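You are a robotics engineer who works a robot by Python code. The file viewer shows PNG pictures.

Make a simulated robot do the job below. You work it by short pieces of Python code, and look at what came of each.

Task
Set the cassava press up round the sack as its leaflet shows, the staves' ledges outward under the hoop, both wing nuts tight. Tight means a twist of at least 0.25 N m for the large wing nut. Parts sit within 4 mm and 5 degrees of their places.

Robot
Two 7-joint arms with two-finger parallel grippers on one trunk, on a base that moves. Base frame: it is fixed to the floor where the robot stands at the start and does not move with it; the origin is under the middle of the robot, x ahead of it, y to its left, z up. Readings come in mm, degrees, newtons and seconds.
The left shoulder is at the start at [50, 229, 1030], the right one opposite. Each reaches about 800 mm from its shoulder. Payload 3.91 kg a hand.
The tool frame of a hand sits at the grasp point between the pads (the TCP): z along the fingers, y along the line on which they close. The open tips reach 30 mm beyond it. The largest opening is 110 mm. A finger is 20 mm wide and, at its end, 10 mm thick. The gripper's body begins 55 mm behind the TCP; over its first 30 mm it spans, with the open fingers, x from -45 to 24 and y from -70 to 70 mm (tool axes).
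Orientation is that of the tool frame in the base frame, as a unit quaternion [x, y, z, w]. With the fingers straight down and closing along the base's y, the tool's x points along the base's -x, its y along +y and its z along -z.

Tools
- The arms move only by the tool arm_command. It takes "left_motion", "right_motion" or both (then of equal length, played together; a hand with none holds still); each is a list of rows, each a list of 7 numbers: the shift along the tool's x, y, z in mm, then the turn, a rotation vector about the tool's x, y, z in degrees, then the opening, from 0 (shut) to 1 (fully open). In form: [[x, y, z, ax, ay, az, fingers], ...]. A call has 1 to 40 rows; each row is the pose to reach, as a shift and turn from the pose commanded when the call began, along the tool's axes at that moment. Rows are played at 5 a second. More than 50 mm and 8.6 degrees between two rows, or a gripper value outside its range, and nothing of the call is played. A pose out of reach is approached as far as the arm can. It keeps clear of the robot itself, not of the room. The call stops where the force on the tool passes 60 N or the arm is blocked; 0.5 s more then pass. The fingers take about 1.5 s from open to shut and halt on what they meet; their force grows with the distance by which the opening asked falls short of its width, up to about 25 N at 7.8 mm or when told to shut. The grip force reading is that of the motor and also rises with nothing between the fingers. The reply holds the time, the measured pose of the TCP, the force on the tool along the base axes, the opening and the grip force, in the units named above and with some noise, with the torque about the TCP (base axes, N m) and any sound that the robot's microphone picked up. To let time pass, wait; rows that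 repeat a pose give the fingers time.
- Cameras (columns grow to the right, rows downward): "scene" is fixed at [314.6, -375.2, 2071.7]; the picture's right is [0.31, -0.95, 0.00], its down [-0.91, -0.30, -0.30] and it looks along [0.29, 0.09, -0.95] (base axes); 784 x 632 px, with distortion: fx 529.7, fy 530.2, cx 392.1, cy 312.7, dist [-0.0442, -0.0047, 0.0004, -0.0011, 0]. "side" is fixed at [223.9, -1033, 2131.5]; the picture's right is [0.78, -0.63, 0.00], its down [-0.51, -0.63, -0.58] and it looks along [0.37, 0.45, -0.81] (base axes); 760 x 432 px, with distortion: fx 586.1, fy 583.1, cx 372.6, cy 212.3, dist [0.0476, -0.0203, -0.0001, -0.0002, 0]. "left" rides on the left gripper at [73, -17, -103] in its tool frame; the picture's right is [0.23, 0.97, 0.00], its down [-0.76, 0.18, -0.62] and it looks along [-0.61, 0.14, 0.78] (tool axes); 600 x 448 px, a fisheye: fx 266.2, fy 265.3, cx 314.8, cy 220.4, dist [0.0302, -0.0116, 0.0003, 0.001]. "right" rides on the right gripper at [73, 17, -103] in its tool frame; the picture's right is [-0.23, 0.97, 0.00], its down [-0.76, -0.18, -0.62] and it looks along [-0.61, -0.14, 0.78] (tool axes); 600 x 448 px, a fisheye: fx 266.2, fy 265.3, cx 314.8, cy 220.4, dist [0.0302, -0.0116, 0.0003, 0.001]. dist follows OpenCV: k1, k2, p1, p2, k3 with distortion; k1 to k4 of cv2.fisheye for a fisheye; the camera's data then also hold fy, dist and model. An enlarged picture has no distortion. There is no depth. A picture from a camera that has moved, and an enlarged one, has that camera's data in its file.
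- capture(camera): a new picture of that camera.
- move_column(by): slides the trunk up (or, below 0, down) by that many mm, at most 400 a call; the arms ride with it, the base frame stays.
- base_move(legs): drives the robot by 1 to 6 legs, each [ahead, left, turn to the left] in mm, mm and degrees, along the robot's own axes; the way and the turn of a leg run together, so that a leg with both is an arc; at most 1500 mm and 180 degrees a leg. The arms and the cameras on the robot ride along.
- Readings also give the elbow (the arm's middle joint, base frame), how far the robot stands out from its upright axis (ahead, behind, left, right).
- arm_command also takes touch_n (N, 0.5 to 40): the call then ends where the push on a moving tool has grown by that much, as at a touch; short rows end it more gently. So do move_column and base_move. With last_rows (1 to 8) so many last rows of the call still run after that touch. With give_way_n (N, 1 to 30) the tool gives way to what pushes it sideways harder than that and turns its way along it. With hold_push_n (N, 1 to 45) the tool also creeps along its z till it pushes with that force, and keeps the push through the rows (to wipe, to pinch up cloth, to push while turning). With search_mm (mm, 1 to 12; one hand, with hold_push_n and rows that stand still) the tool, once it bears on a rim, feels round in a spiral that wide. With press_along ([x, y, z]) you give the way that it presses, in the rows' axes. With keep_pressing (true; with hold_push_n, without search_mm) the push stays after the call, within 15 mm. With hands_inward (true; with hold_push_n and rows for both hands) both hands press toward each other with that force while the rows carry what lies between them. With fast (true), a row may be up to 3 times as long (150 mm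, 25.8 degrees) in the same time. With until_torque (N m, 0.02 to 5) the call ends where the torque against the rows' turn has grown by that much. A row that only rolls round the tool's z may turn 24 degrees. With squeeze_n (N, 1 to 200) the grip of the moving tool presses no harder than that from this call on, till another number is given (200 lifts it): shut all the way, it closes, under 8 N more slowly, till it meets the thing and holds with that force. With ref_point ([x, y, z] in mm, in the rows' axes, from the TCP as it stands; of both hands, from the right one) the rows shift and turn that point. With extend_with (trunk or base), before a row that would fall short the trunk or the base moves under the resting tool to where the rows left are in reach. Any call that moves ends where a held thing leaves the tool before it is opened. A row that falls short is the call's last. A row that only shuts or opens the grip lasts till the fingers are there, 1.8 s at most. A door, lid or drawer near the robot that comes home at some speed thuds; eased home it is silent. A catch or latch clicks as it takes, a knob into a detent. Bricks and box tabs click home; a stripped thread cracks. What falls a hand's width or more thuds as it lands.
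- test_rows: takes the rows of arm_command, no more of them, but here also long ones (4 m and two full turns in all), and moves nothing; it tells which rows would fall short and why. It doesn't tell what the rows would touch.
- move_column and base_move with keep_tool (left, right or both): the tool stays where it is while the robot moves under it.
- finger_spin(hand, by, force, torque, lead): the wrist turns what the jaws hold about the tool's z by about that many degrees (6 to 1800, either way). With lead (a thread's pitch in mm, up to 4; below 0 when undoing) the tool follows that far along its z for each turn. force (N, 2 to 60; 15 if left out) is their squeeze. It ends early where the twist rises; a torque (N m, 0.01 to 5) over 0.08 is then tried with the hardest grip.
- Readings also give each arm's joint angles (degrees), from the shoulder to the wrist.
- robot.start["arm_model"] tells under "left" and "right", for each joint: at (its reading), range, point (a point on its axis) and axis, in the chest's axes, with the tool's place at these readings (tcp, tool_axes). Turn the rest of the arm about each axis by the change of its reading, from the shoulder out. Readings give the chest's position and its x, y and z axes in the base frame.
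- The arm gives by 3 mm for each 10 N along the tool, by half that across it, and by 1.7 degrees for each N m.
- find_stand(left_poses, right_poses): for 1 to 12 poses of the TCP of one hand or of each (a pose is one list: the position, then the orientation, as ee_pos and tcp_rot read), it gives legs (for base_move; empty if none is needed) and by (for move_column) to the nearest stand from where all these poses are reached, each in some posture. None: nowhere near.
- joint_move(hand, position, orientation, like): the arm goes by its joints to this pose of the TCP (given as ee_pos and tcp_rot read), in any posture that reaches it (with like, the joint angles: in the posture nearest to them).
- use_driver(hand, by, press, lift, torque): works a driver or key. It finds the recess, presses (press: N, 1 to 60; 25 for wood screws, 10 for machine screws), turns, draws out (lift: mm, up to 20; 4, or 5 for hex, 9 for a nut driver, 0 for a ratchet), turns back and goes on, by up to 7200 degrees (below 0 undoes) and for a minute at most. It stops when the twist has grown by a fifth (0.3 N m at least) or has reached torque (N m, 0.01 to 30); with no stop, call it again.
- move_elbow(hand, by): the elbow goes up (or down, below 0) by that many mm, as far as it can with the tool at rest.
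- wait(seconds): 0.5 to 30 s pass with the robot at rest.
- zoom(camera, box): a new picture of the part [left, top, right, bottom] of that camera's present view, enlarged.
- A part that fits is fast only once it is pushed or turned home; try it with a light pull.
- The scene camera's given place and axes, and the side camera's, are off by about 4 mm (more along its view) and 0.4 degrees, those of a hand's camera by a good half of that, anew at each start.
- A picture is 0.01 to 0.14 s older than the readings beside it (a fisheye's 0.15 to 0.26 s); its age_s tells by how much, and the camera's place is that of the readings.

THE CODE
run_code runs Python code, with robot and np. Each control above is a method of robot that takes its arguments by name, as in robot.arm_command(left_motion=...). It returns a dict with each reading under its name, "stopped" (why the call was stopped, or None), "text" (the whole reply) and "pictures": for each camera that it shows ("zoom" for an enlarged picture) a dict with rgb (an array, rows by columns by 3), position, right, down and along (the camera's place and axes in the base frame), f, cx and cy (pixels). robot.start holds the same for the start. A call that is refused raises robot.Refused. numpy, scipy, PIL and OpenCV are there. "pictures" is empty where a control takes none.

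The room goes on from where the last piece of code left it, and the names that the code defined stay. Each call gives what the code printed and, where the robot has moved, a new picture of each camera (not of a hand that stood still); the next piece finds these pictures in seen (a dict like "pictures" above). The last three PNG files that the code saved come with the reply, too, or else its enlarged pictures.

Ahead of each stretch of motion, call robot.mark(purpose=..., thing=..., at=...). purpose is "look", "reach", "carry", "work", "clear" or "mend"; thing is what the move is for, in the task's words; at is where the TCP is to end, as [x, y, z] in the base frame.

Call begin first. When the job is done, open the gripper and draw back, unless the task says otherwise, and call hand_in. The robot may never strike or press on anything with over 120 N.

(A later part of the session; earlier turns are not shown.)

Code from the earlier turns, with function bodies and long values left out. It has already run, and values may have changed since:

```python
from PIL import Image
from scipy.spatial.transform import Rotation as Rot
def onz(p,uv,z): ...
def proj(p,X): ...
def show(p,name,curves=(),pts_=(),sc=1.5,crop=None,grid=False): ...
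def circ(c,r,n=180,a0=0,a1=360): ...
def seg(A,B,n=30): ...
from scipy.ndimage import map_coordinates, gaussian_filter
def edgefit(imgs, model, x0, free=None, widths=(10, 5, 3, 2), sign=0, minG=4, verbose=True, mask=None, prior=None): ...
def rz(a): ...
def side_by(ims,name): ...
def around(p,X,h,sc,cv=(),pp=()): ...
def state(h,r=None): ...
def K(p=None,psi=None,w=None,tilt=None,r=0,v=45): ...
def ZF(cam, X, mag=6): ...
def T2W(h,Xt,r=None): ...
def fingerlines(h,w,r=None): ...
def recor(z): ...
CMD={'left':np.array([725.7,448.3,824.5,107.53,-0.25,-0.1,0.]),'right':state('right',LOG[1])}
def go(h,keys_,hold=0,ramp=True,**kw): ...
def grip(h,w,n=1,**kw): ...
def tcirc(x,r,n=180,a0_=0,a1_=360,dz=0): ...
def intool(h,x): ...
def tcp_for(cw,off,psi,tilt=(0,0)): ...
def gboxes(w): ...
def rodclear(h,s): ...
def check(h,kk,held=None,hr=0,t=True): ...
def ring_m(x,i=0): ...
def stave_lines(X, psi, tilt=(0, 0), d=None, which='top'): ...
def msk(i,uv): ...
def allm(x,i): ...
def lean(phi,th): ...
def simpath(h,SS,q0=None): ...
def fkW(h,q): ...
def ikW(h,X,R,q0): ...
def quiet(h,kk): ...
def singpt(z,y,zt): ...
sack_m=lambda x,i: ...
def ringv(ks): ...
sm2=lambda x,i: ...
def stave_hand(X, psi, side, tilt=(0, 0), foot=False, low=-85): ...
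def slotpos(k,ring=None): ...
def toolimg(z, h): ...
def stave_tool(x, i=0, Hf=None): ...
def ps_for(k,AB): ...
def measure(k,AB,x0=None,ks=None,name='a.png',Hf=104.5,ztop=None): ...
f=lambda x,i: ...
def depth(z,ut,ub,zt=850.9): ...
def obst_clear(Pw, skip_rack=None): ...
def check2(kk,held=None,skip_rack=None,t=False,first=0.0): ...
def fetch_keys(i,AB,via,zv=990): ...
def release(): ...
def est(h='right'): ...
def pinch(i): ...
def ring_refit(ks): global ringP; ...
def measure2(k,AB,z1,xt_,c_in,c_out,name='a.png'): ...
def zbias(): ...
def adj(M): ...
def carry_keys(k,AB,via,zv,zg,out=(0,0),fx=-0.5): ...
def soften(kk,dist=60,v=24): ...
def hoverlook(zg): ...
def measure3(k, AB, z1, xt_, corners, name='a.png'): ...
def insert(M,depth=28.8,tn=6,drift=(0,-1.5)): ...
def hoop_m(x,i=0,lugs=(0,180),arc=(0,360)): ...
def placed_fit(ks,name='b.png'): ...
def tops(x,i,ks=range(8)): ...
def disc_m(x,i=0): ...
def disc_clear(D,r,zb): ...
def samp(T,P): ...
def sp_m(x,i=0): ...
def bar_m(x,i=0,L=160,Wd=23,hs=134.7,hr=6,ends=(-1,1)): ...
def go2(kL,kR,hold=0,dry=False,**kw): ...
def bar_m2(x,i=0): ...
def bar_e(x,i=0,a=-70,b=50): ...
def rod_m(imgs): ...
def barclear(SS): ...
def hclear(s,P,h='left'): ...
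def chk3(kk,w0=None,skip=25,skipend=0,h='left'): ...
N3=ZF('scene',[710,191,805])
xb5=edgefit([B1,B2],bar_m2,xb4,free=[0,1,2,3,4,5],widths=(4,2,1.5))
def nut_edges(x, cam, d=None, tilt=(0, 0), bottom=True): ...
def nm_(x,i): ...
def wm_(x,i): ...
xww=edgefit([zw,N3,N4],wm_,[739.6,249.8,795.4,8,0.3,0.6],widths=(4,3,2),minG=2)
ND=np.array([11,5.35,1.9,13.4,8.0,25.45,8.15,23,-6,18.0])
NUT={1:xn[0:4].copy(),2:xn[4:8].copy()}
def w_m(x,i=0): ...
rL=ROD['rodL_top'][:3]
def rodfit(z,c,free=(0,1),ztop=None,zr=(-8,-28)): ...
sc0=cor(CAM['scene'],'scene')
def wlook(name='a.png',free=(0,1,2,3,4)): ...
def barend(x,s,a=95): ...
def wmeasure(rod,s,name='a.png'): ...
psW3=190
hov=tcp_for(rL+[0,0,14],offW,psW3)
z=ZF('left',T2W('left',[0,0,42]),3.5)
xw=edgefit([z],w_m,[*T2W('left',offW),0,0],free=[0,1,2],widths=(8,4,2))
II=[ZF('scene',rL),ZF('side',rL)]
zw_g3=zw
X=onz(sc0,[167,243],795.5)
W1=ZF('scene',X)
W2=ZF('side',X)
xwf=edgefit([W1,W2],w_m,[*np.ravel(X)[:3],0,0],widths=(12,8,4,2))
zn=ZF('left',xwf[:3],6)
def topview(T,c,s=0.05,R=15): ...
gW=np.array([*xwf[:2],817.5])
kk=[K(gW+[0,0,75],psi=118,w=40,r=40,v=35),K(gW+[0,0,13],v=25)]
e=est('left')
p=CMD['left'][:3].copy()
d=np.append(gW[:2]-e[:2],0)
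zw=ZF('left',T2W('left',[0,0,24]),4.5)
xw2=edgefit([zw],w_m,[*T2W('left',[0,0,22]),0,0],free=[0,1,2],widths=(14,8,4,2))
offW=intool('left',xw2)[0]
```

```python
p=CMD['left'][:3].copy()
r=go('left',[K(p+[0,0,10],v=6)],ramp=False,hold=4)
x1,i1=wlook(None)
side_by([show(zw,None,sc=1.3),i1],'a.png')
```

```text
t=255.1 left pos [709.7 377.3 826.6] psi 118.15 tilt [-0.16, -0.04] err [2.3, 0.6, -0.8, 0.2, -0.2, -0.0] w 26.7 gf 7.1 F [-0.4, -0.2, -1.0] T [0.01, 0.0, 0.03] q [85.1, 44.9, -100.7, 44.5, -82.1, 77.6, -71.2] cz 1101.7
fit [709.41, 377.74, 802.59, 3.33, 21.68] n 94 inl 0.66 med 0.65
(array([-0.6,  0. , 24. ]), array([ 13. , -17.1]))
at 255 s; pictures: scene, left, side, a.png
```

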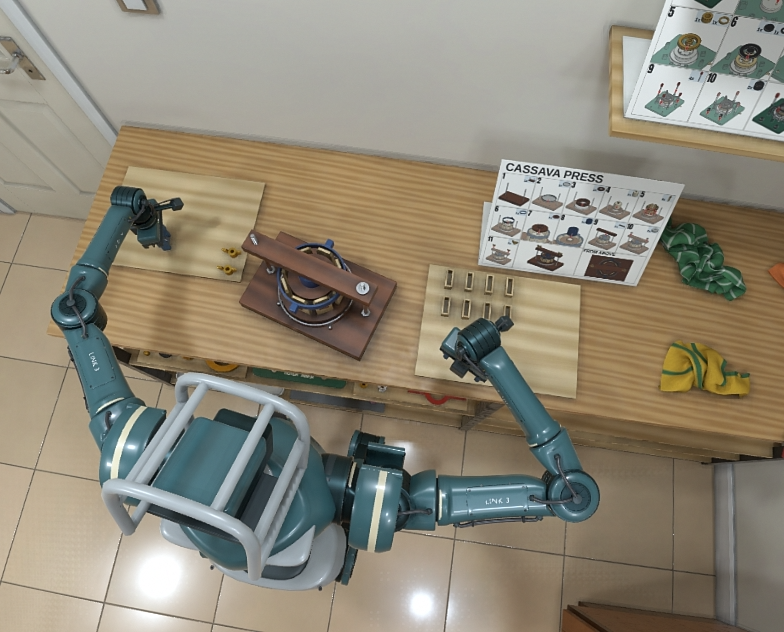

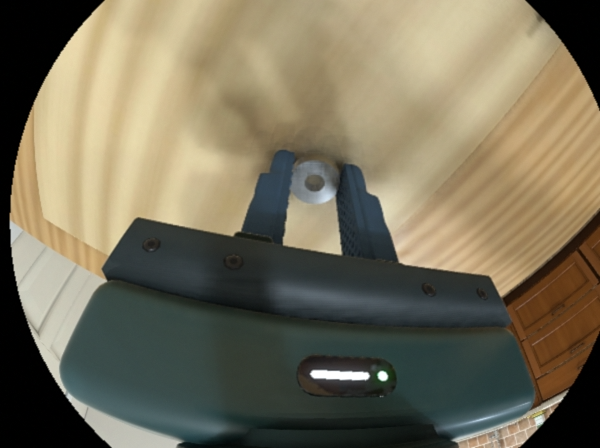

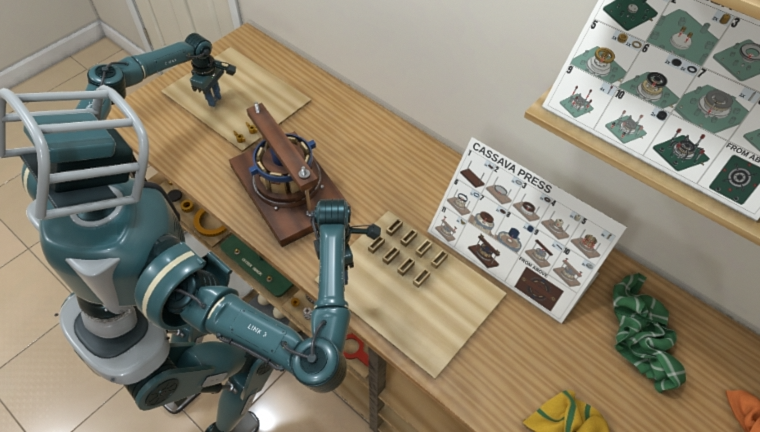

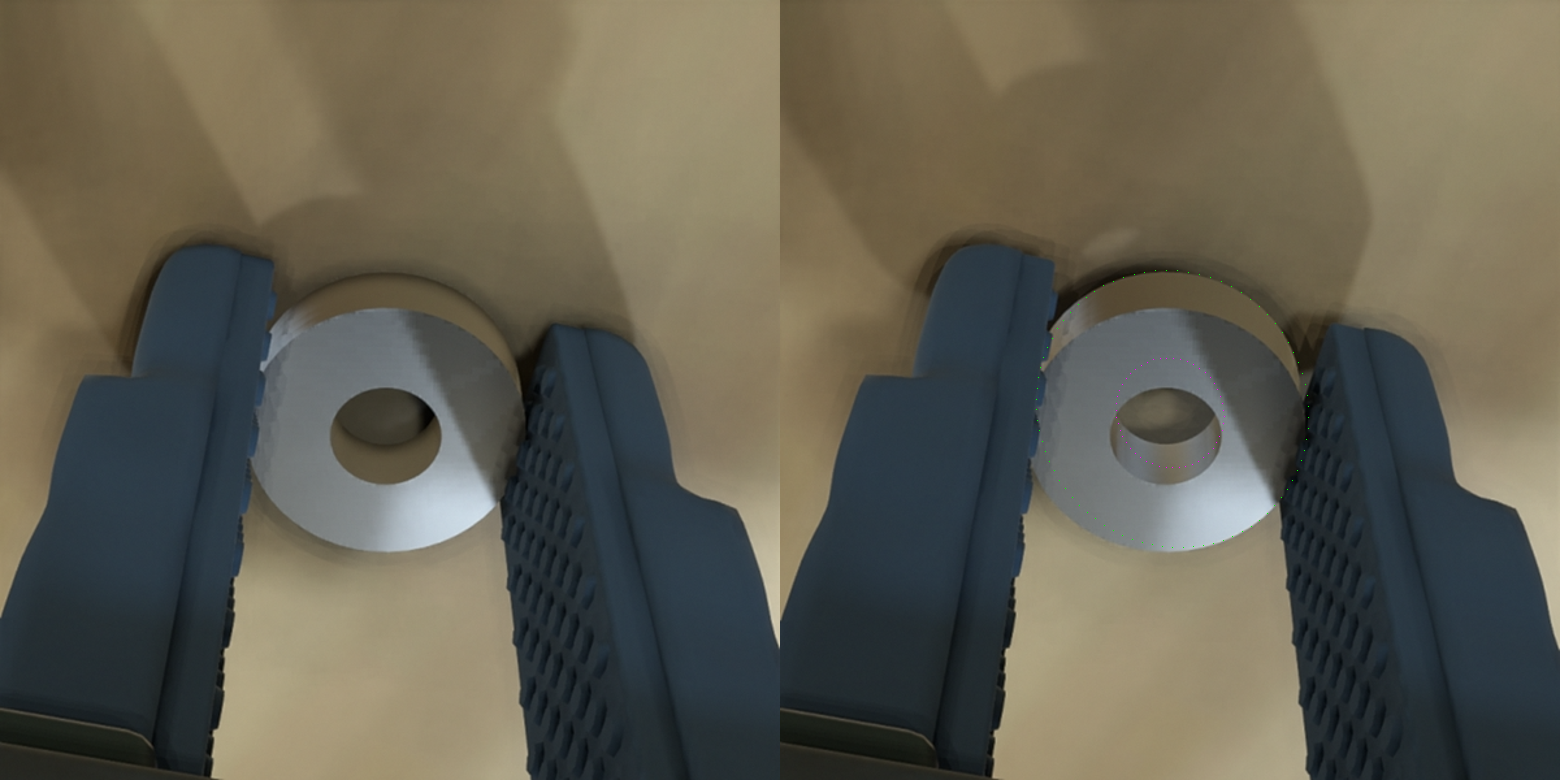

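```python
CMD['left'][:2]+=[1.2,0.4]
p=CMD['left'][:3].copy(); psW3=176
hov=tcp_for(rL+[0,0,14],offW,psW3); print(hov)
kk=[K(p+[0,0,90],psi=121,r=60,v=26),K([712,190,1072],psi=155,r=70,v=30),K(hov+[0,0,21],psi=psW3,r=18,v=30),K(hov,v=12)]
assert chk3(kk,skipend=15)
robot.mark(purpose='carry',thing='washer',at=list(hov-[0,0,37]))
r=go('left',kk,hold=2)
z=ZF('left',T2W('left',[0,0,42]),3.5)
xw=edgefit([z],w_m,[*T2W('left',offW),0,0],free=[0,1,2],widths=(8,4,2)); print(intool('left',xw))
II=[ZF('scene',rL),ZF('side',rL)]
side_by([show(z,None,w_m(xw)+barend(xb5,1)+[circ(rL,3.9,40),circ(rL-[0,0,2],5,40)],sc=1.4)]+[around(T,rL,90,3,w_m(xw)+[circ(rL,3.9,30)]) for T in II],'a.png')
```

```text
[ 715.4   73.4 1052. ]
bar 56.4 box 3 [ 715.   92. 1071.  173.] | rod 25.4 box 3 [ 715.   92. 1071.  173.] | hoop 123.0 box 3 [ 715.   92. 1071.  173.] | 18 every row is in reach
t=259.5 left pos [ 714.    71.8 1051. ] psi 176.10 tilt [0.11, -0.0] err [-1.4, -1.6, -1.0, 0.1, 0.1, -0.0] w 26.7 gf 7.5 F [-0.3, 0.3, -0.9] T [0.02, -0.04, 0.01] q [109.5, 28.1, -95.9, 74.1, -74.5, 98.0, 34.0] cz 1101.5
fit [711.39, 72.01, 1028.02, 0.0, 0.0] n 118 inl 0.91 med 0.17
(array([-2.6,  0. , 23. ]), array([-0. , -0.1]))
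at 259 s; pictures: scene, left, side, a.png
```

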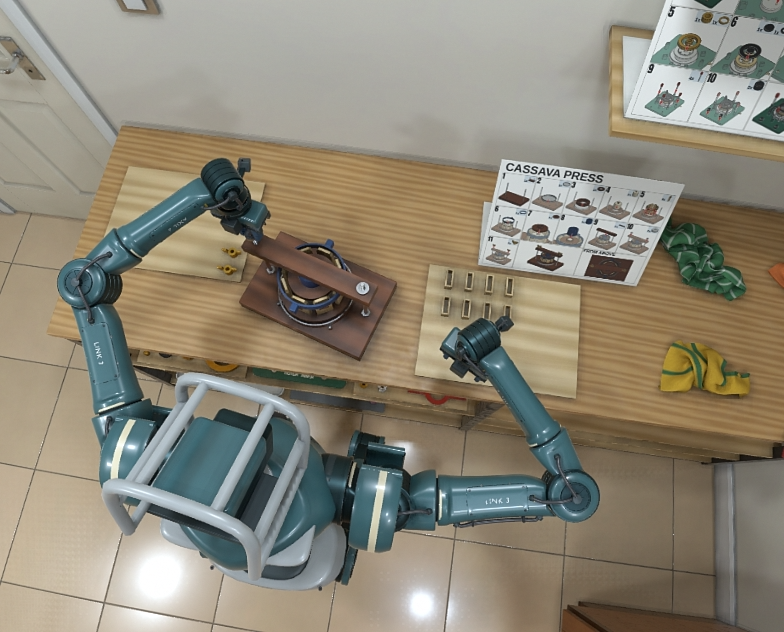

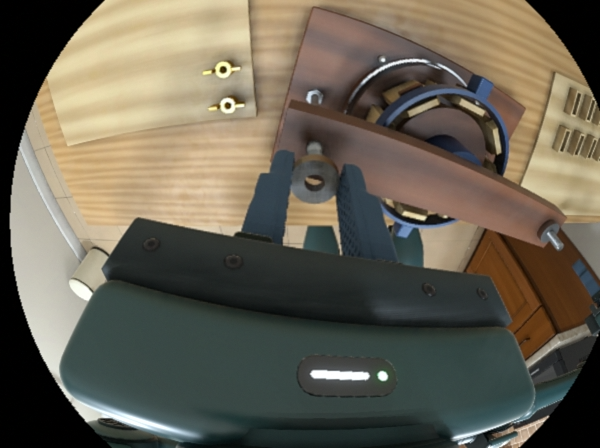

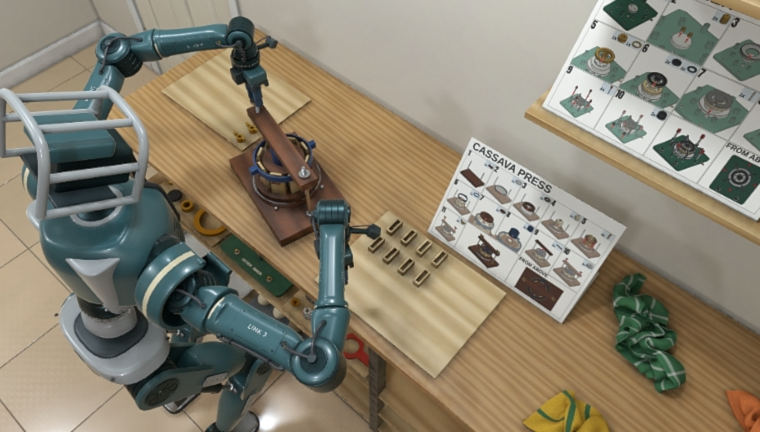

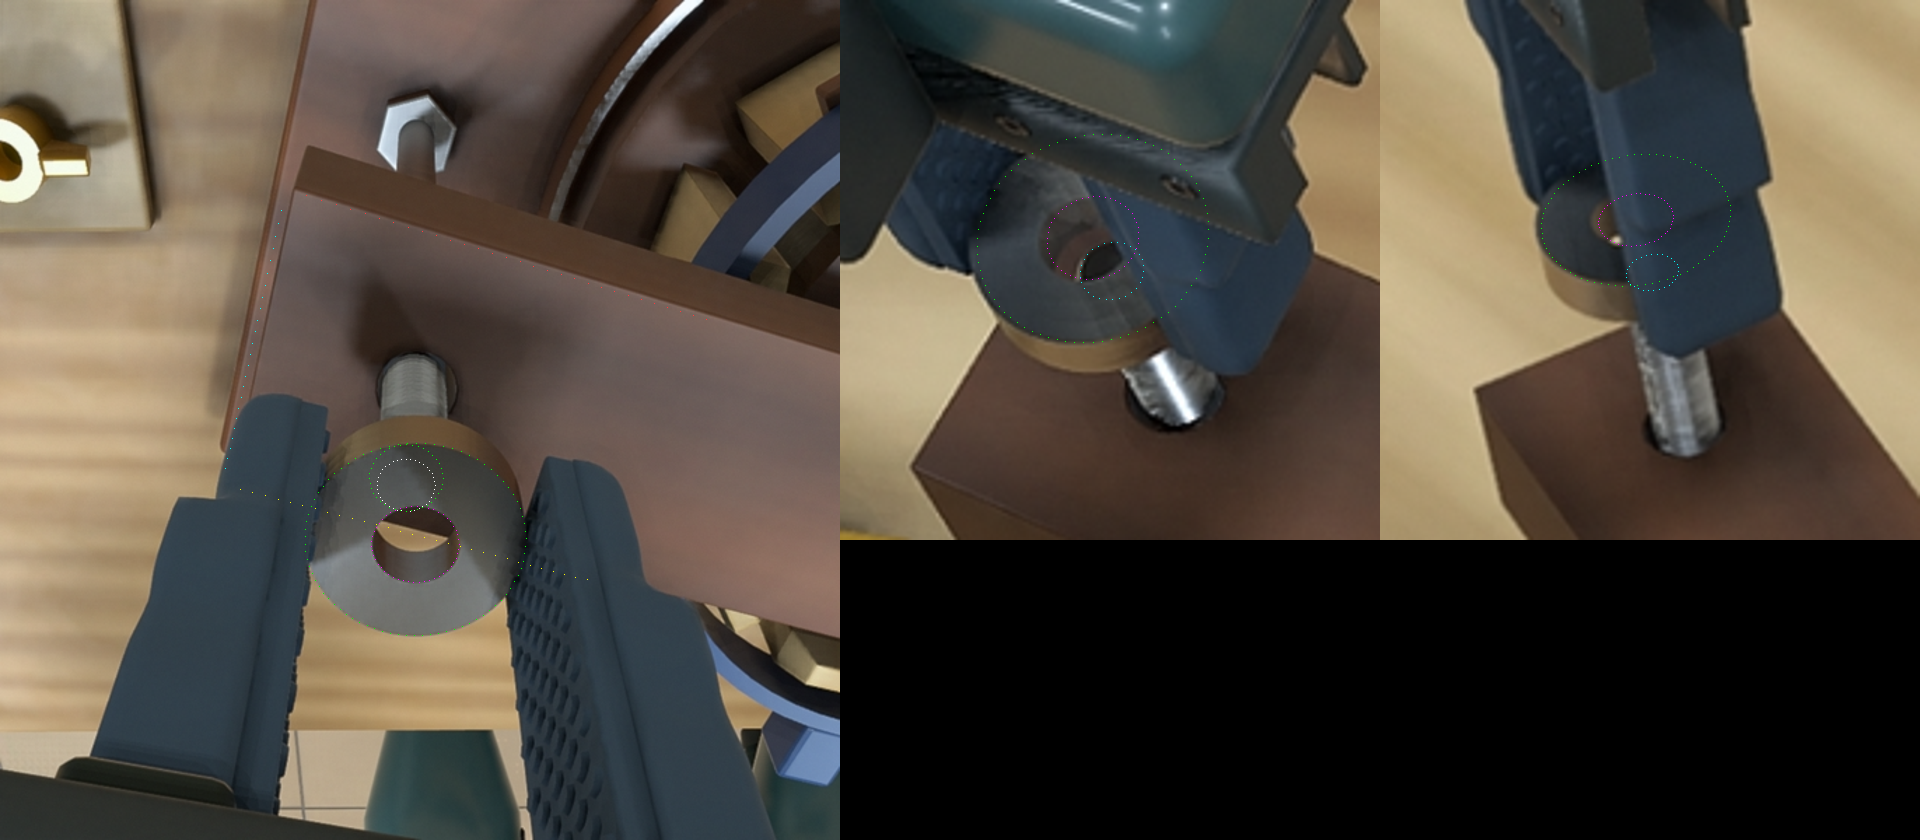

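```python
def wvis(x,i):
    d=II[i]['position']-x[:3]
    a,b=((70,250),(100,235))[i]
    return [tcirc(x,14,50,a,b),tcirc(x,5.55,24,a,b),tcirc(x,14,30,150,240,dz=-8)]
xwf=edgefit(II,wvis,xw,free=[0,1,2],widths=(4,3,2,1.5),minG=2); print('fixed',xwf[:3]-rL)
xbf=edgefit(II,lambda x,i:barend(x,1,60),xb5[:6],free=[0,1,2],widths=(3,2,1.5))
def bm(x,i):
    R=Rot.from_rotvec(np.radians([x[3],x[4],0])).as_matrix()@rz(x[5]); L,Wd=159.61,23.89
    return [e@R.T+x[:3] for e in (seg((L,-22,0),(L,5,0),24),seg((60,-Wd,0),(157,-Wd,0),40),seg((60,Wd,0),(88,Wd,0),30))]
xbh=edgefit([z],bm,xbf,free=[0,1,2],widths=(12,6,3,2),minG=2); sh=xbh[:3]-xbf[:3]; print('hand',sh,xw[:3]-sh-rL)
side_by([show(z,None,w_m(xw)+bm(xbh,0)+[circ(rL+sh,3.9,40),circ(rL+sh-[0,0,31.5],5,40)],sc=1.4)]+[around(T,rL,90,3,wvis(xwf,i)+[circ(rL,3.9,30)]) for i,T in enumerate(II)],'a.png')
```

```text
fit [710.78, 72.79, 1028.47, 0.0, 0.0] n 206 inl 0.99 med 0.24
fixed [-2.1 -0.8 13.2]
fit [695.6, -60.7, 983.82, 0.07, 0.4, 82.88] n 134 inl 0.96 med 0.23
fit [695.37, -61.14, 980.66, 0.07, 0.4, 82.88] n 84 inl 0.74 med 0.45
hand [-0.2 -0.4 -3.2] [-1.2 -1.1 15.9]
at 259 s; pictures: a.png
```

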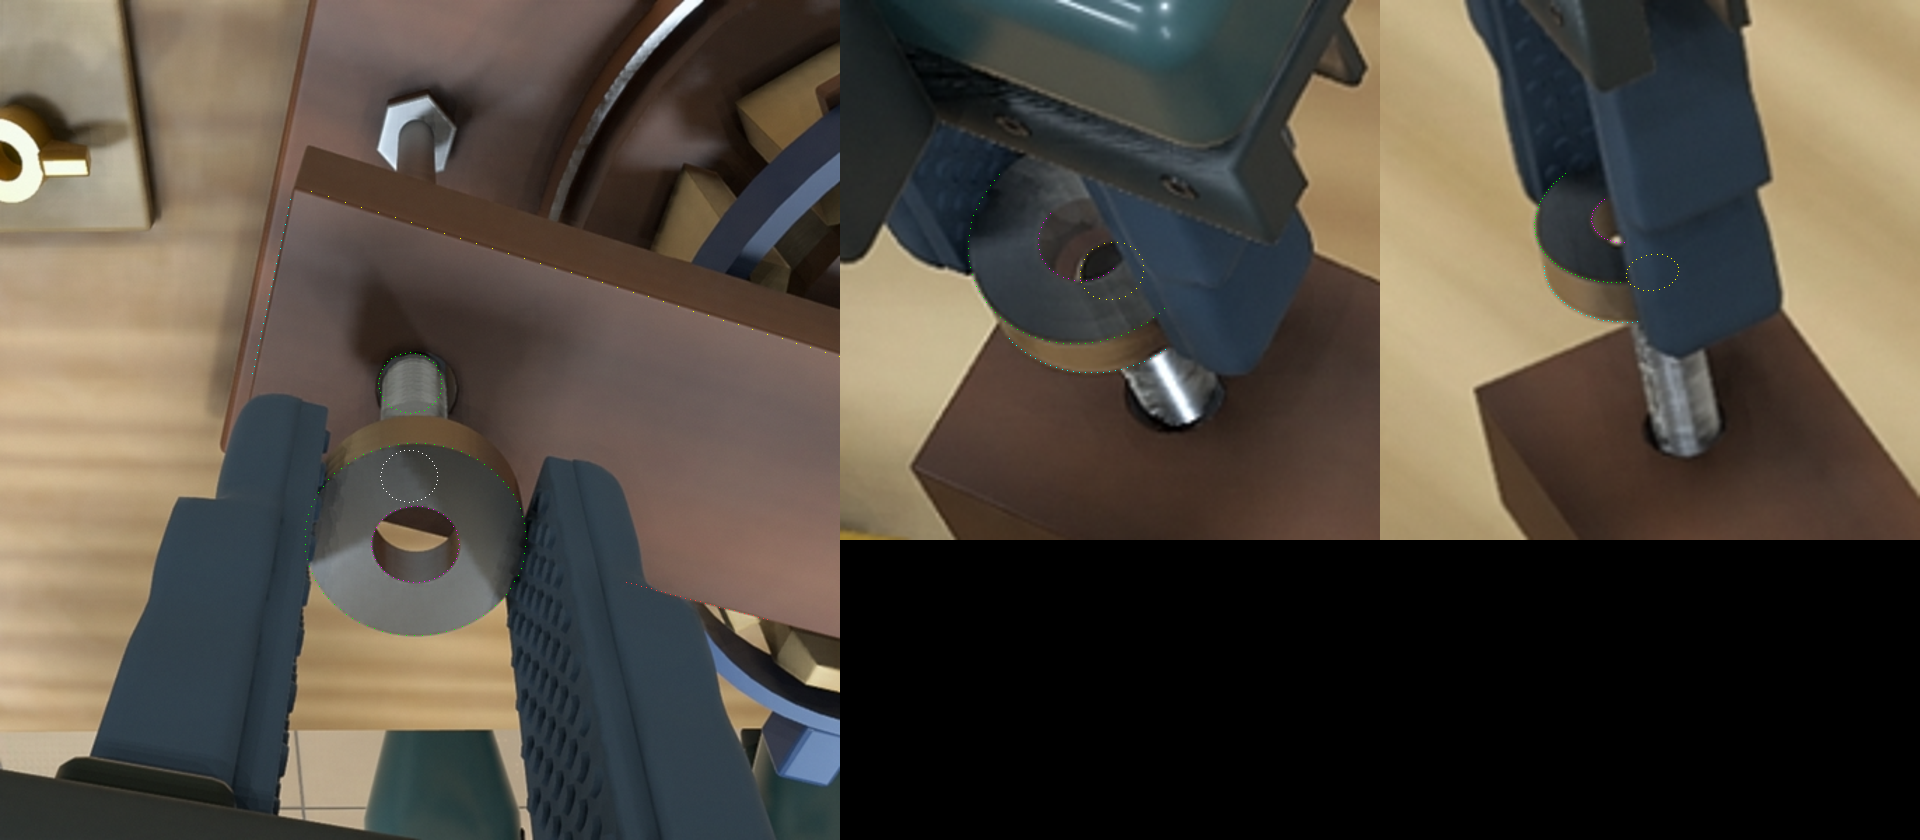

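```python
p=CMD['left'][:3].copy(); d=np.array([1.7,0.6,0])
r=go('left',[K(p+d+[0,0,-3],v=2),K(p+d+[0,0,-11],v=3),K(p+d+[0,0,-35.5],v=6)],ramp=False,touch_n=2.5)
II=[ZF('scene',rL),ZF('side',rL)]
xw=np.array([*T2W('left',offW),0,0])
xwf=edgefit(II,lambda x,i:[wvis(x,i)[0],wvis(x,i)[2]],xw,free=[0,1,2],widths=(5,3,2,1.5),minG=2); print('fixed',xwf[:3]-rL,xwf[2])
z=ZF('left',T2W('left',[0,0,30]),3.5)
side_by([show(z,None,sc=1.0)]+[around(T,rL-[0,0,15],90,3.3,wvis(xwf,i)) for i,T in enumerate(II)],'a.png')
```

```text
t=261.7 left pos [ 716.3   72.4 1017. ] psi 176.22 tilt [0.11, -0.0] err [-0.8, -1.6, 0.5, 0.2, 0.1, -0.0] w 26.6 gf 6.8 F [0.1, -0.4, -0.2] T [-0.01, 0.0, 0.02] q [107.3, 28.8, -98.5, 76.2, -75.5, 93.7, 34.6] cz 1101.9
fit [712.7, 73.23, 995.22, 0.0, 0.0] n 138 inl 0.96 med 0.24
fixed [ -0.2  -0.3 -20.1] 995.2231751415836
at 262 s; pictures: scene, left, side, a.png
```

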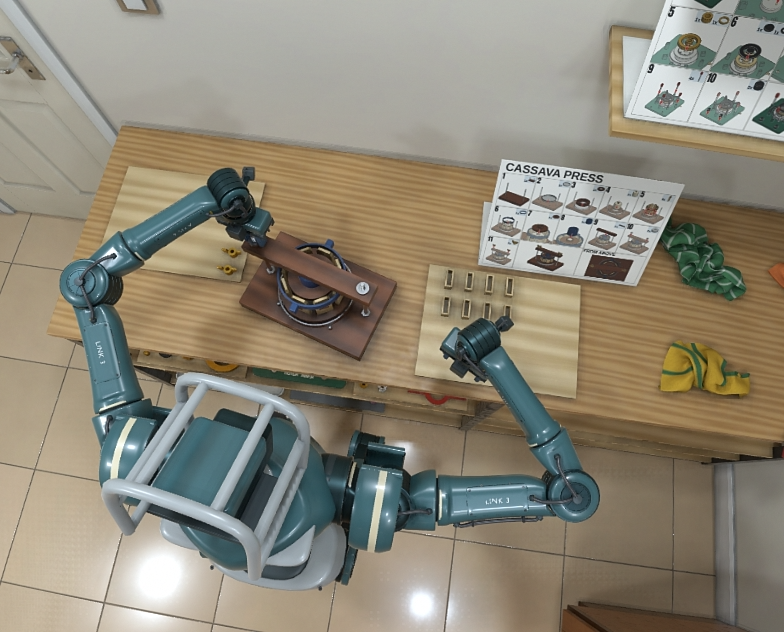

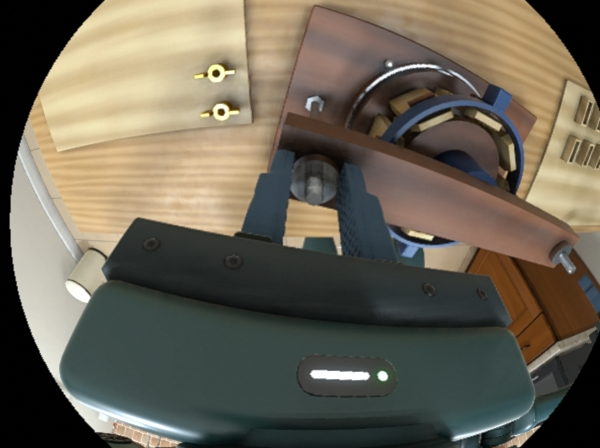

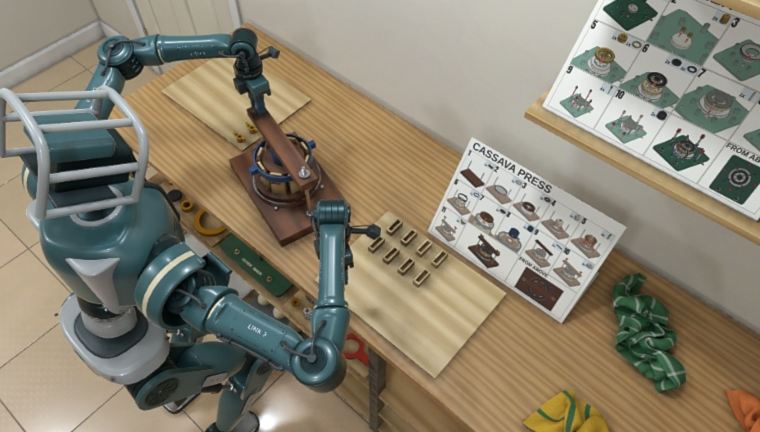

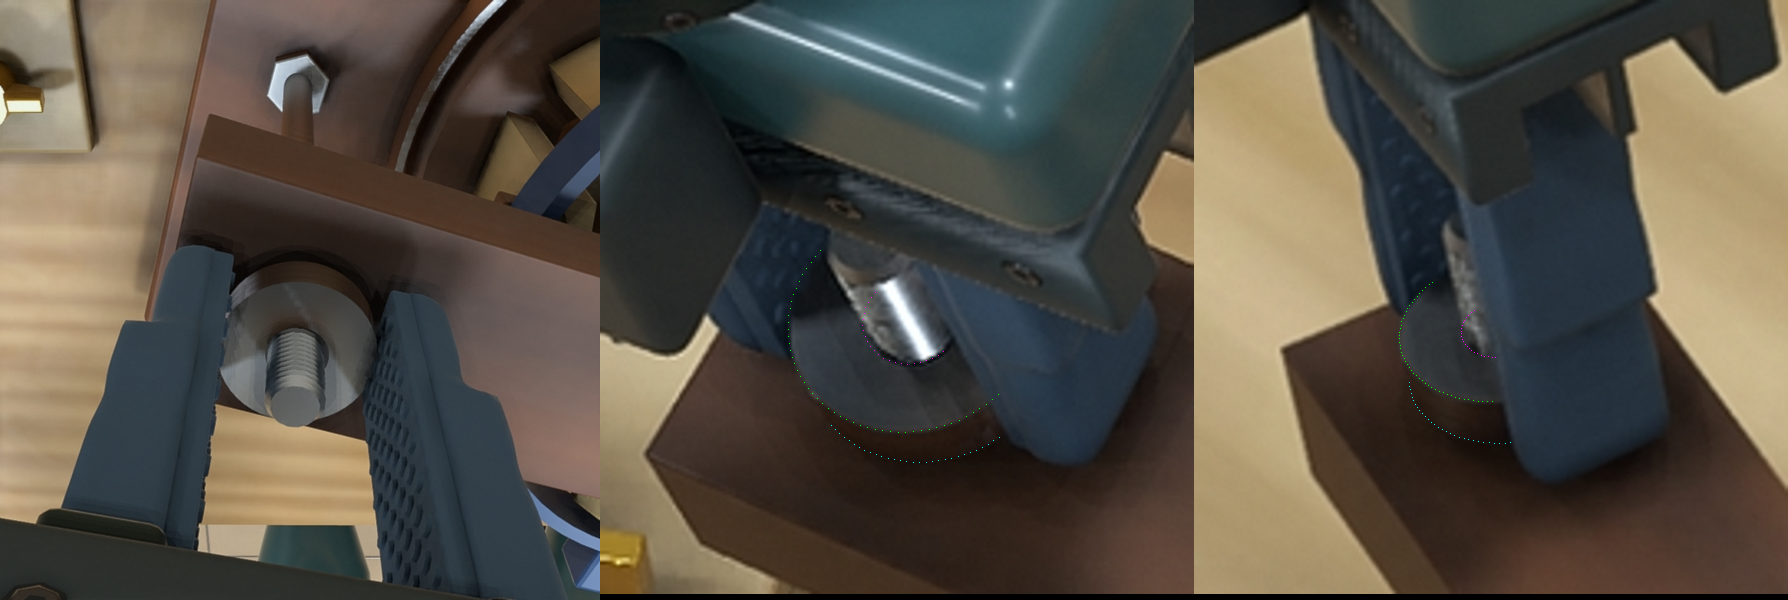

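```python
p=CMD['left'][:3].copy()
r=go('left',[K(p+[0,0,-2.2],v=2.2)],ramp=False)
robot.mark(purpose='clear',thing='washer',at=list(p+[0,0,45]))
r=grip('left',38)
CMD['left'][:2]+=[-0.8,-0.8]
p=CMD['left'][:3].copy(); gN=np.array([*NUT[2][:2],820.5]); psN=279.3
kk=[K(p+[0,0,48],psi=184,r=14,v=30),K([694,180,1062],psi=222,w=36,r=50),K(gN+[0,0,75],psi=psN,r=30),K(gN+[0,0,30],v=25)]
assert chk3(kk,skip=15)
robot.mark(purpose='reach',thing='wing nut',at=list(gN))
r=go('left',kk,hold=2)
zn=ZF('left',NUT[2][:3],4)
xn2=edgefit([zn],lambda x,i:nut_edges(x,zn['position'],bottom=False),NUT[2],widths=(14,8,4,2),minG=3); print(intool('left',np.r_[xn2[:3],0,0]),est('left'))
II=[ZF('scene',rL),ZF('side',rL)]
xwL=edgefit(II,lambda x,i:[tcirc(x,14,80)],[*rL[:2],991.5,0,0],free=[0,1,2],widths=(5,3,2))
side_by([show(zn,None,nut_edges(xn2,zn['position'])+fingerlines('left',36),sc=1.2)]+[around(T,rL-[0,0,15],90,3.3,w_m(xwL)) for T in II],'a.png')
```

```text
t=262.4 left pos [ 716.5   72.1 1014.9] psi 176.10 tilt [0.11, -0.0] err [-0.6, -1.9, 0.6, 0.1, 0.1, -0.0] w 26.6 gf 6.5 F [-0.7, 0.0, -0.4] T [0.03, -0.02, 0.0] q [107.1, 28.8, -98.6, 76.2, -75.6, 93.5, 34.6] cz 1101.9
t=263.0 left pos [ 716.5   72.1 1014.8] psi 176.22 tilt [0.11, -0.0] err [-0.6, -1.9, 0.5, 0.2, 0.1, -0.0] w 37.3 gf 0.1 F [0.1, -0.4, 1.0] T [-0.01, -0.01, 0.03] q [107.1, 28.8, -98.5, 76.2, -75.6, 93.5, 34.6] cz 1101.9
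bar 37.4 box 1 [686. 186. 922. 270.] | rod 15.9 box 3 [ 712.   93. 1061.  191.] | hoop 106.3 box 3 [ 712.   93. 1061.  191.] | 16 every row is in reach
t=266.7 left pos [683.9 186.7 850.2] psi 279.08 tilt [0.25, -0.06] err [-1.1, -0.4, -0.3, -0.2, 0.2, -0.1] w 36.1 gf 0.2 F [0.2, 0.0, 0.7] T [-0.01, -0.05, -0.01] q [96.9, 44.5, -112.3, 83.8, -83.2, 73.4, 128.2] cz 1103.4
fit [685.26, 186.91, 804.44, 99.03] n 156 inl 0.88 med 0.2
(array([-0.2,  1.3, 45.8]), array([0.2, 0.1])) [683.9 186.8 850.1]
fit [713.15, 72.72, 992.31, 0.0, 0.0] n 151 inl 0.99 med 0.02
at 267 s; pictures: scene, left, side, a.png
```

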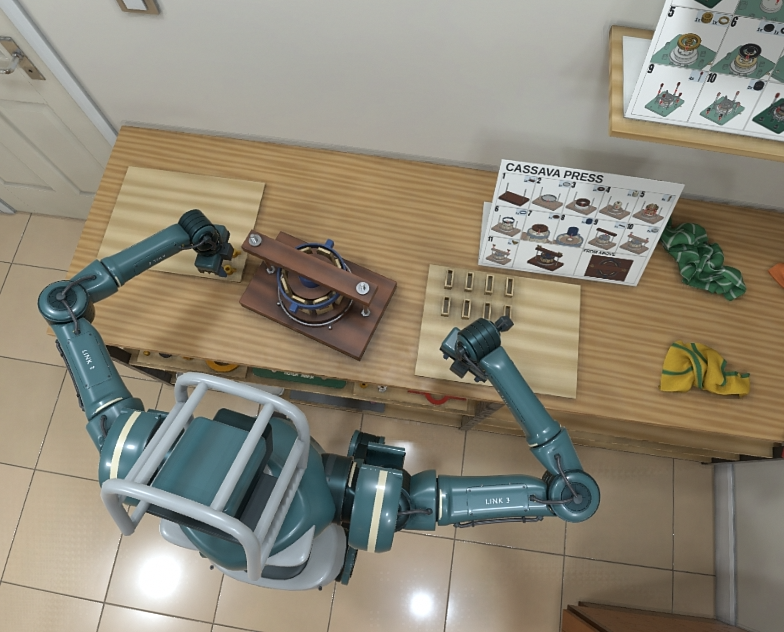

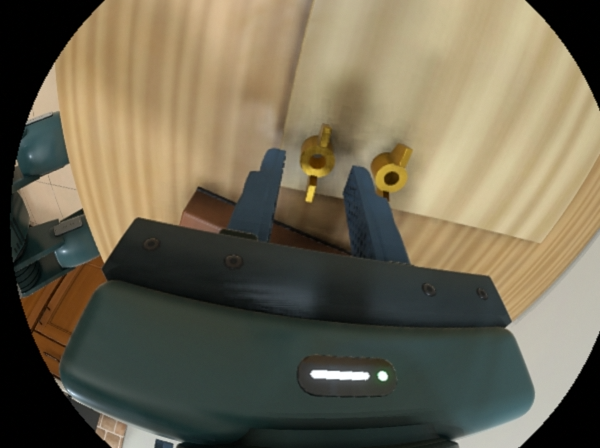

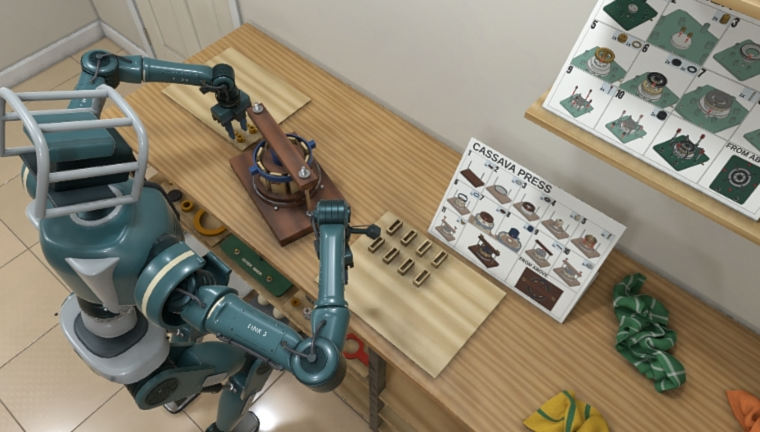

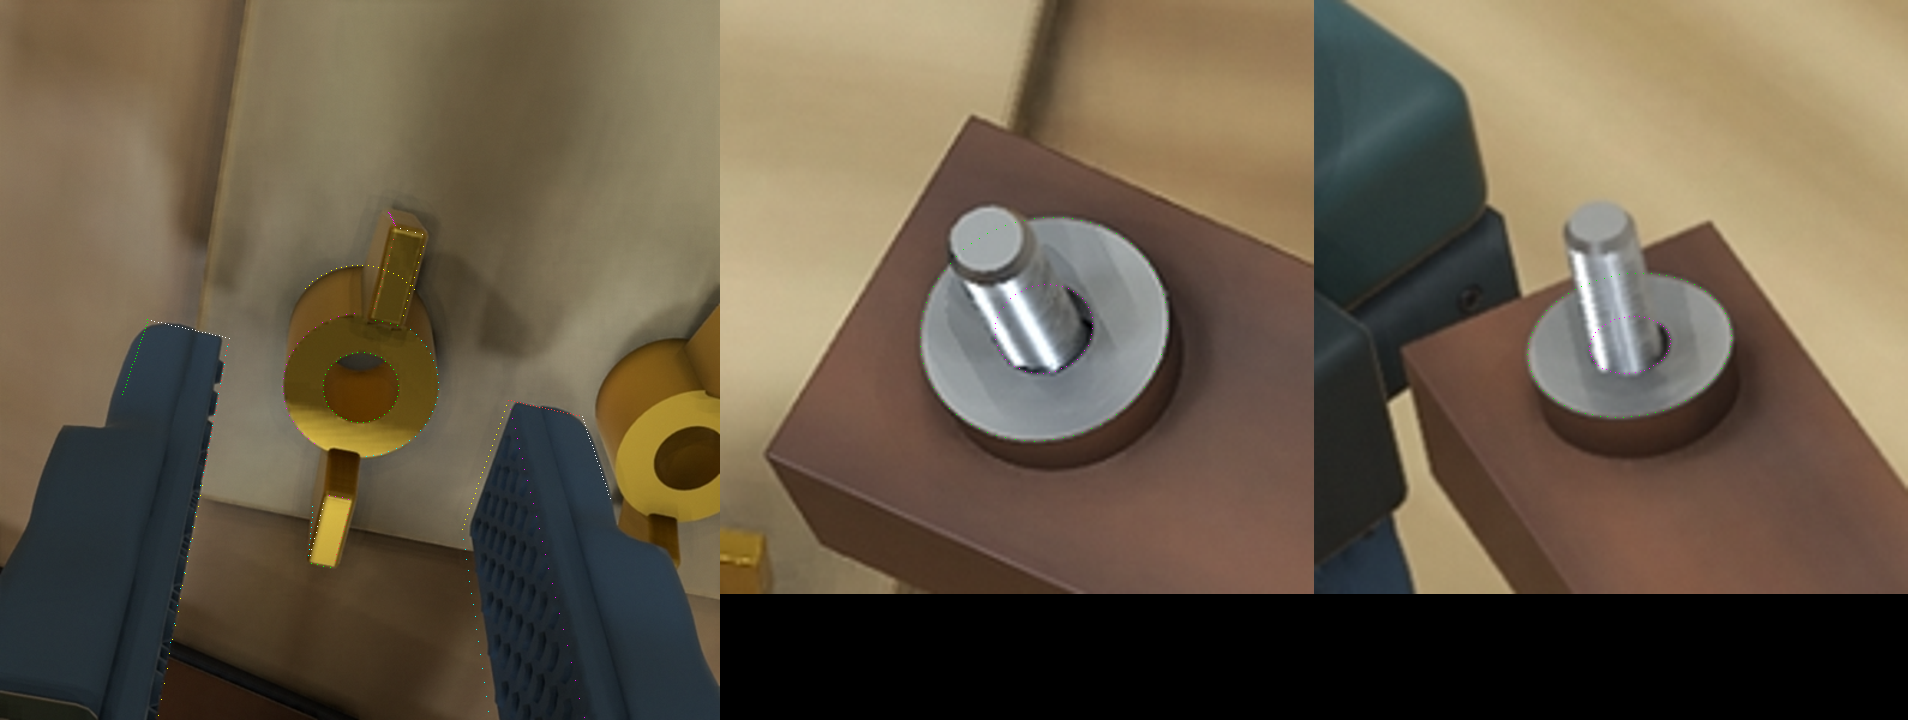

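```python
p=CMD['left'][:3].copy()
r=go('left',[K(p+[1.2,0.1,-30.6],w=31,v=13)])
r=grip('left',0,squeeze_n=14)
def nfit(x0=None,off=(0,0,15),mag=4.2,free=(0,1,2,3,4,5),widths=(12,8,4,2)):
    z=ZF('left',T2W('left',[0,0,18]),mag)
    if x0 is None: x0=[*T2W('left',off),state('left')[3],0,0]
    x=edgefit([z],lambda x,i:nut_edges(x[:4],z['position'],tilt=x[4:6],bottom=False),x0,free=[0,1,2,3],widths=widths,minG=3,verbose=False)
    x=edgefit([z],lambda x,i:nut_edges(x[:4],z['position'],tilt=x[4:6],bottom=False),x,free=list(free),widths=(3,2),minG=3)
    print('in tool',intool('left',np.r_[x[:3],x[4:6]]),'rel yaw',round(x[3]-state('left')[3],1))
    return x,z,show(z,None,nut_edges(x[:4],z['position'],tilt=x[4:6]),sc=1.3)
ND[7:9]=(25.2,-5)
xa,za,ia=nfit()
robot.mark(purpose='carry',thing='wing nut',at=[rL[0],rL[1],1046])
p=CMD['left'][:3].copy()
r=go('left',[K(p+[0,0,10],v=6)],ramp=False,hold=3)
xb_,zb_,ib=nfit()
side_by([ia,ib],'a.png')
```

```text
t=267.9 left pos [686.7 188.7 819.8] psi 279.08 tilt [0.25, -0.06] err [0.5, 1.5, -0.1, -0.2, 0.2, -0.1] w 31.6 gf 0.0 F [0.4, 0.5, -0.2] T [0.03, -0.01, -0.04] q [93.3, 43.3, -112.8, 81.4, -84.5, 70.2, 127.5] cz 1103.4
t=268.9 left pos [686.5 188.3 820. ] psi 279.08 tilt [0.25, -0.06] err [0.3, 1.1, 0.1, -0.2, 0.2, -0.1] w 21.2 gf 12.3 F [-0.2, 0.4, -0.3] T [0.02, 0.03, -0.01] q [93.3, 43.3, -112.7, 81.5, -84.5, 70.3, 127.6] cz 1103.4
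fit [686.54, 188.03, 805.2, 279.87, 1.16, -0.28] n 151 inl 0.86 med 0.28
in tool (array([-0.3, -0. , 14.8]), array([-0.9, -0.4])) rel yaw 0.8
t=270.0 left pos [685.5 188.  831. ] psi 279.08 tilt [0.25, -0.06] err [-0.7, 0.8, 1.1, -0.2, 0.2, -0.1] w 21.2 gf 11.9 F [0.2, -0.2, -1.1] T [-0.03, 0.0, -0.01] q [94.4, 43.9, -112.4, 82.5, -84.3, 71.4, 128.0] cz 1103.4
fit [685.55, 187.85, 816.41, 280.61, 1.03, 0.74] n 142 inl 0.87 med 0.38
in tool (array([-0.2, -0. , 14.6]), array([-0.9,  0.7])) rel yaw 1.5
at 270 s; pictures: scene, left, side, a.png
```

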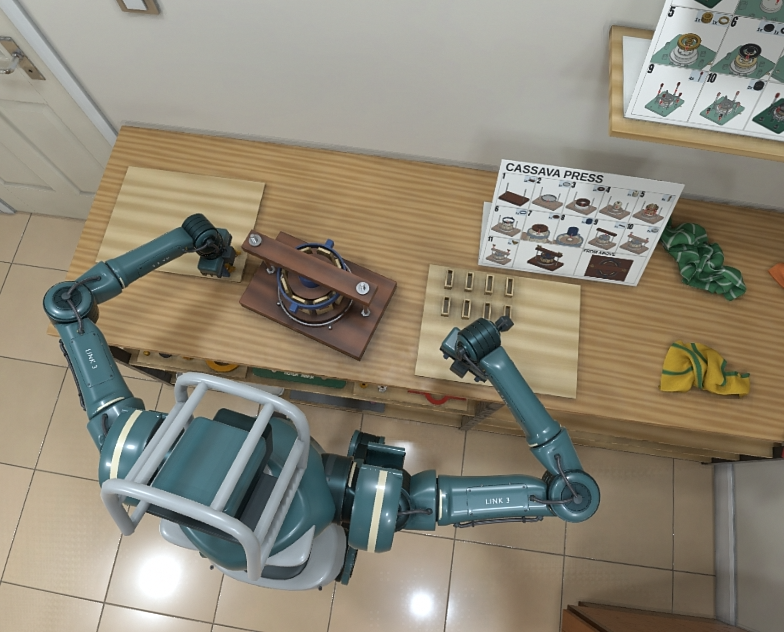

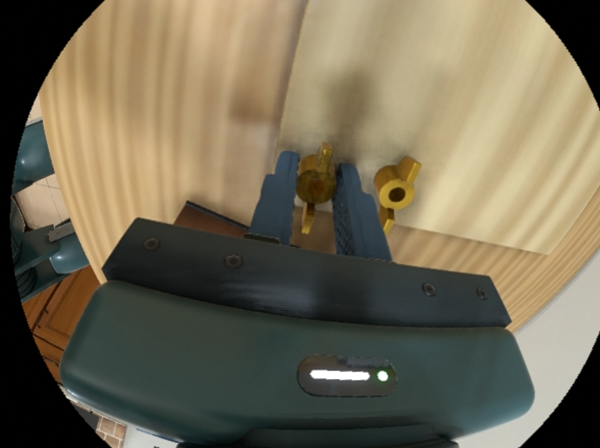

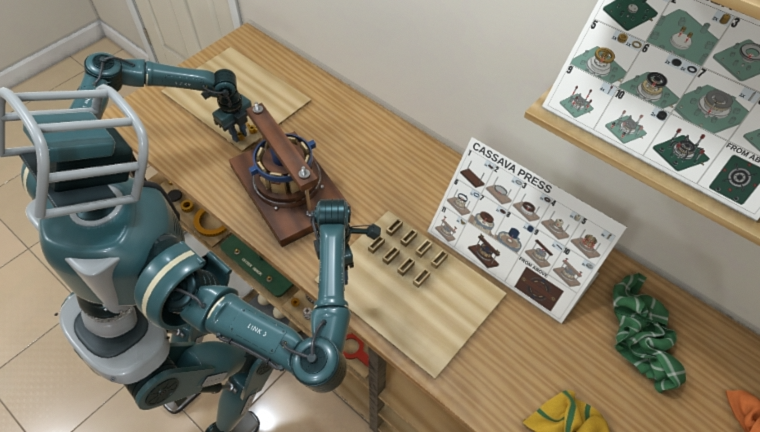

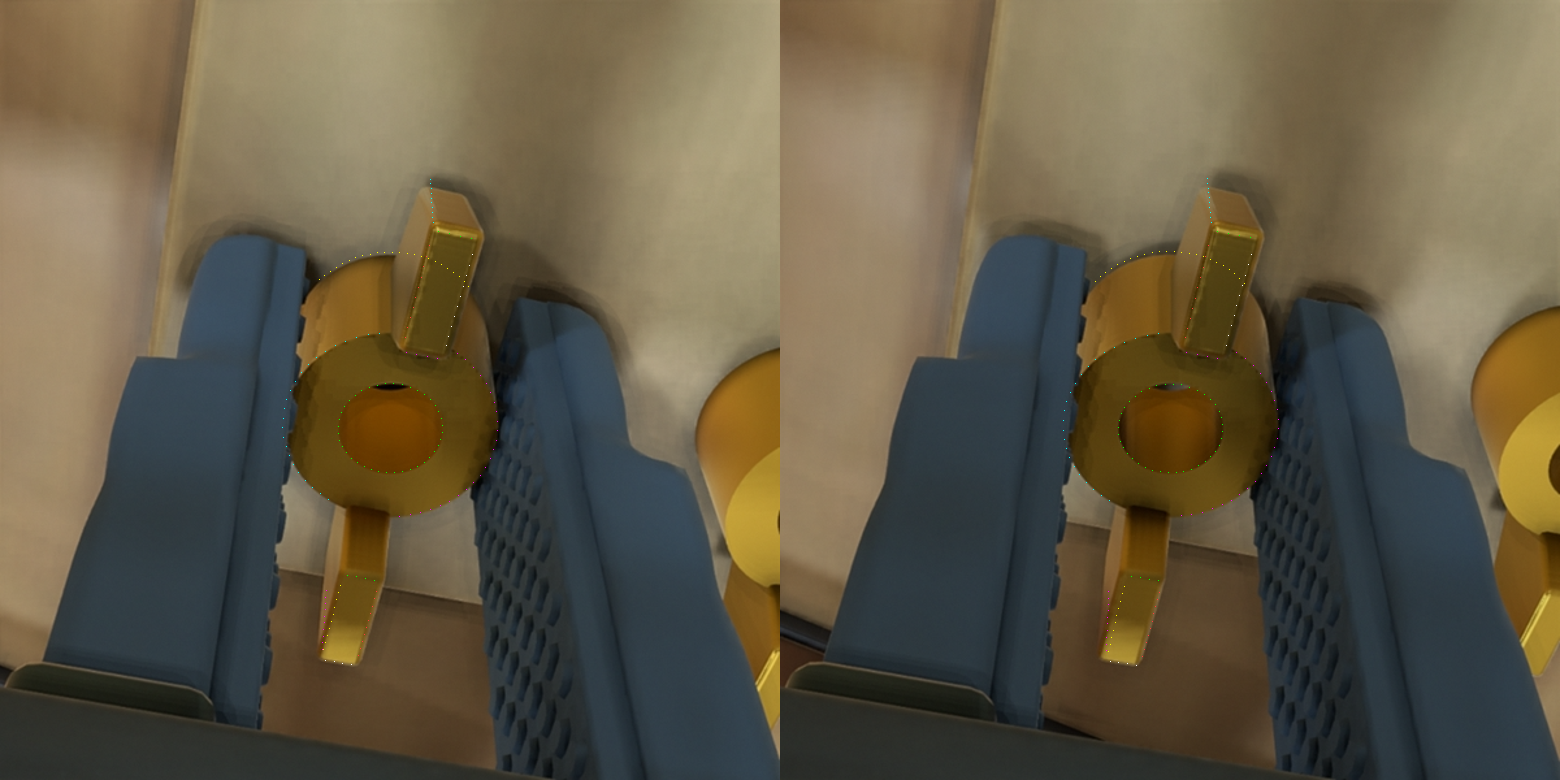

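```python
offN=np.array([-0.25,0,14.7]); p=CMD['left'][:3].copy(); psT=290
hov=tcp_for(rL+[0,0,23],offN,psT); print(hov)
kk=[K([688,184,1072],psi=285,r=75,v=32),K(hov+[0,0,20],psi=psT,r=17,v=30),K(hov,v=12)]
assert chk3(kk,skip=0,skipend=15)
r=go('left',kk,hold=2)
def nmeasure(rod,s,x0=None,name='a.png',free=(0,1,2)):
    xh,z,ih=nfit(free=(0,1,2,3))
    II=[ZF('scene',rod),ZF('side',rod)]
    xf=edgefit(II,lambda x,i:nut_edges(x[:4],II[i]['position']),xh[:4],free=list(free),widths=(4,3,2,1.5),minG=3)
    print('hand',np.round(xh[:3]-rod,2),'fixed',np.round(xf[:3]-rod,2))
    z=ZF('left',T2W('left',[0,0,36]),3.3)
    side_by([show(z,None,nut_edges(xh[:4],z['position'])+barend(xb5,s)+[circ([*rod[:2],992.1],14,60),circ([*rod[:2],992.1],5,30)],sc=1.2)]+[around(T,rod+[0,0,5],90,3.3,nut_edges(xf,T['position'])+[circ(rod,3.9,30)]) for T in II],name)
    return xh,xf,z,II
xh_,xf_,z,II=nmeasure(rL,1)
```

```text
[ 712.8   73.8 1053. ]
bar 36.8 box 1 [687. 186. 921. 281.] | rod 25.5 box 4 [ 709.   91. 1071.  289.] | hoop 113.2 box 1 [686. 187. 834. 279.] | 14 every row is in reach
t=273.4 left pos [ 712.7   75.2 1054. ] psi 290.11 tilt [-0.09, 0.07] err [-0.1, 1.4, 1.0, 0.1, -0.1, 0.1] w 21.2 gf 12.0 F [0.1, 0.4, -0.2] T [-0.01, -0.02, 0.0] q [114.4, 27.7, -103.5, 74.0, -68.8, 94.3, 146.4] cz 1099.6
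fit [712.85, 74.79, 1039.01, 290.77, 0.0, 0.0] n 149 inl 0.79 med 0.27
in tool (array([-0.4,  0. , 15. ]), array([-0.1, -0.1])) rel yaw 0.7
fit [712.55, 73.76, 1038.1, 290.77] n 218 inl 0.94 med 0.25
hand [ 0.   1.2 23.7] fixed [-0.3  0.2 22.8]
at 273 s; pictures: scene, left, side, a.png
```

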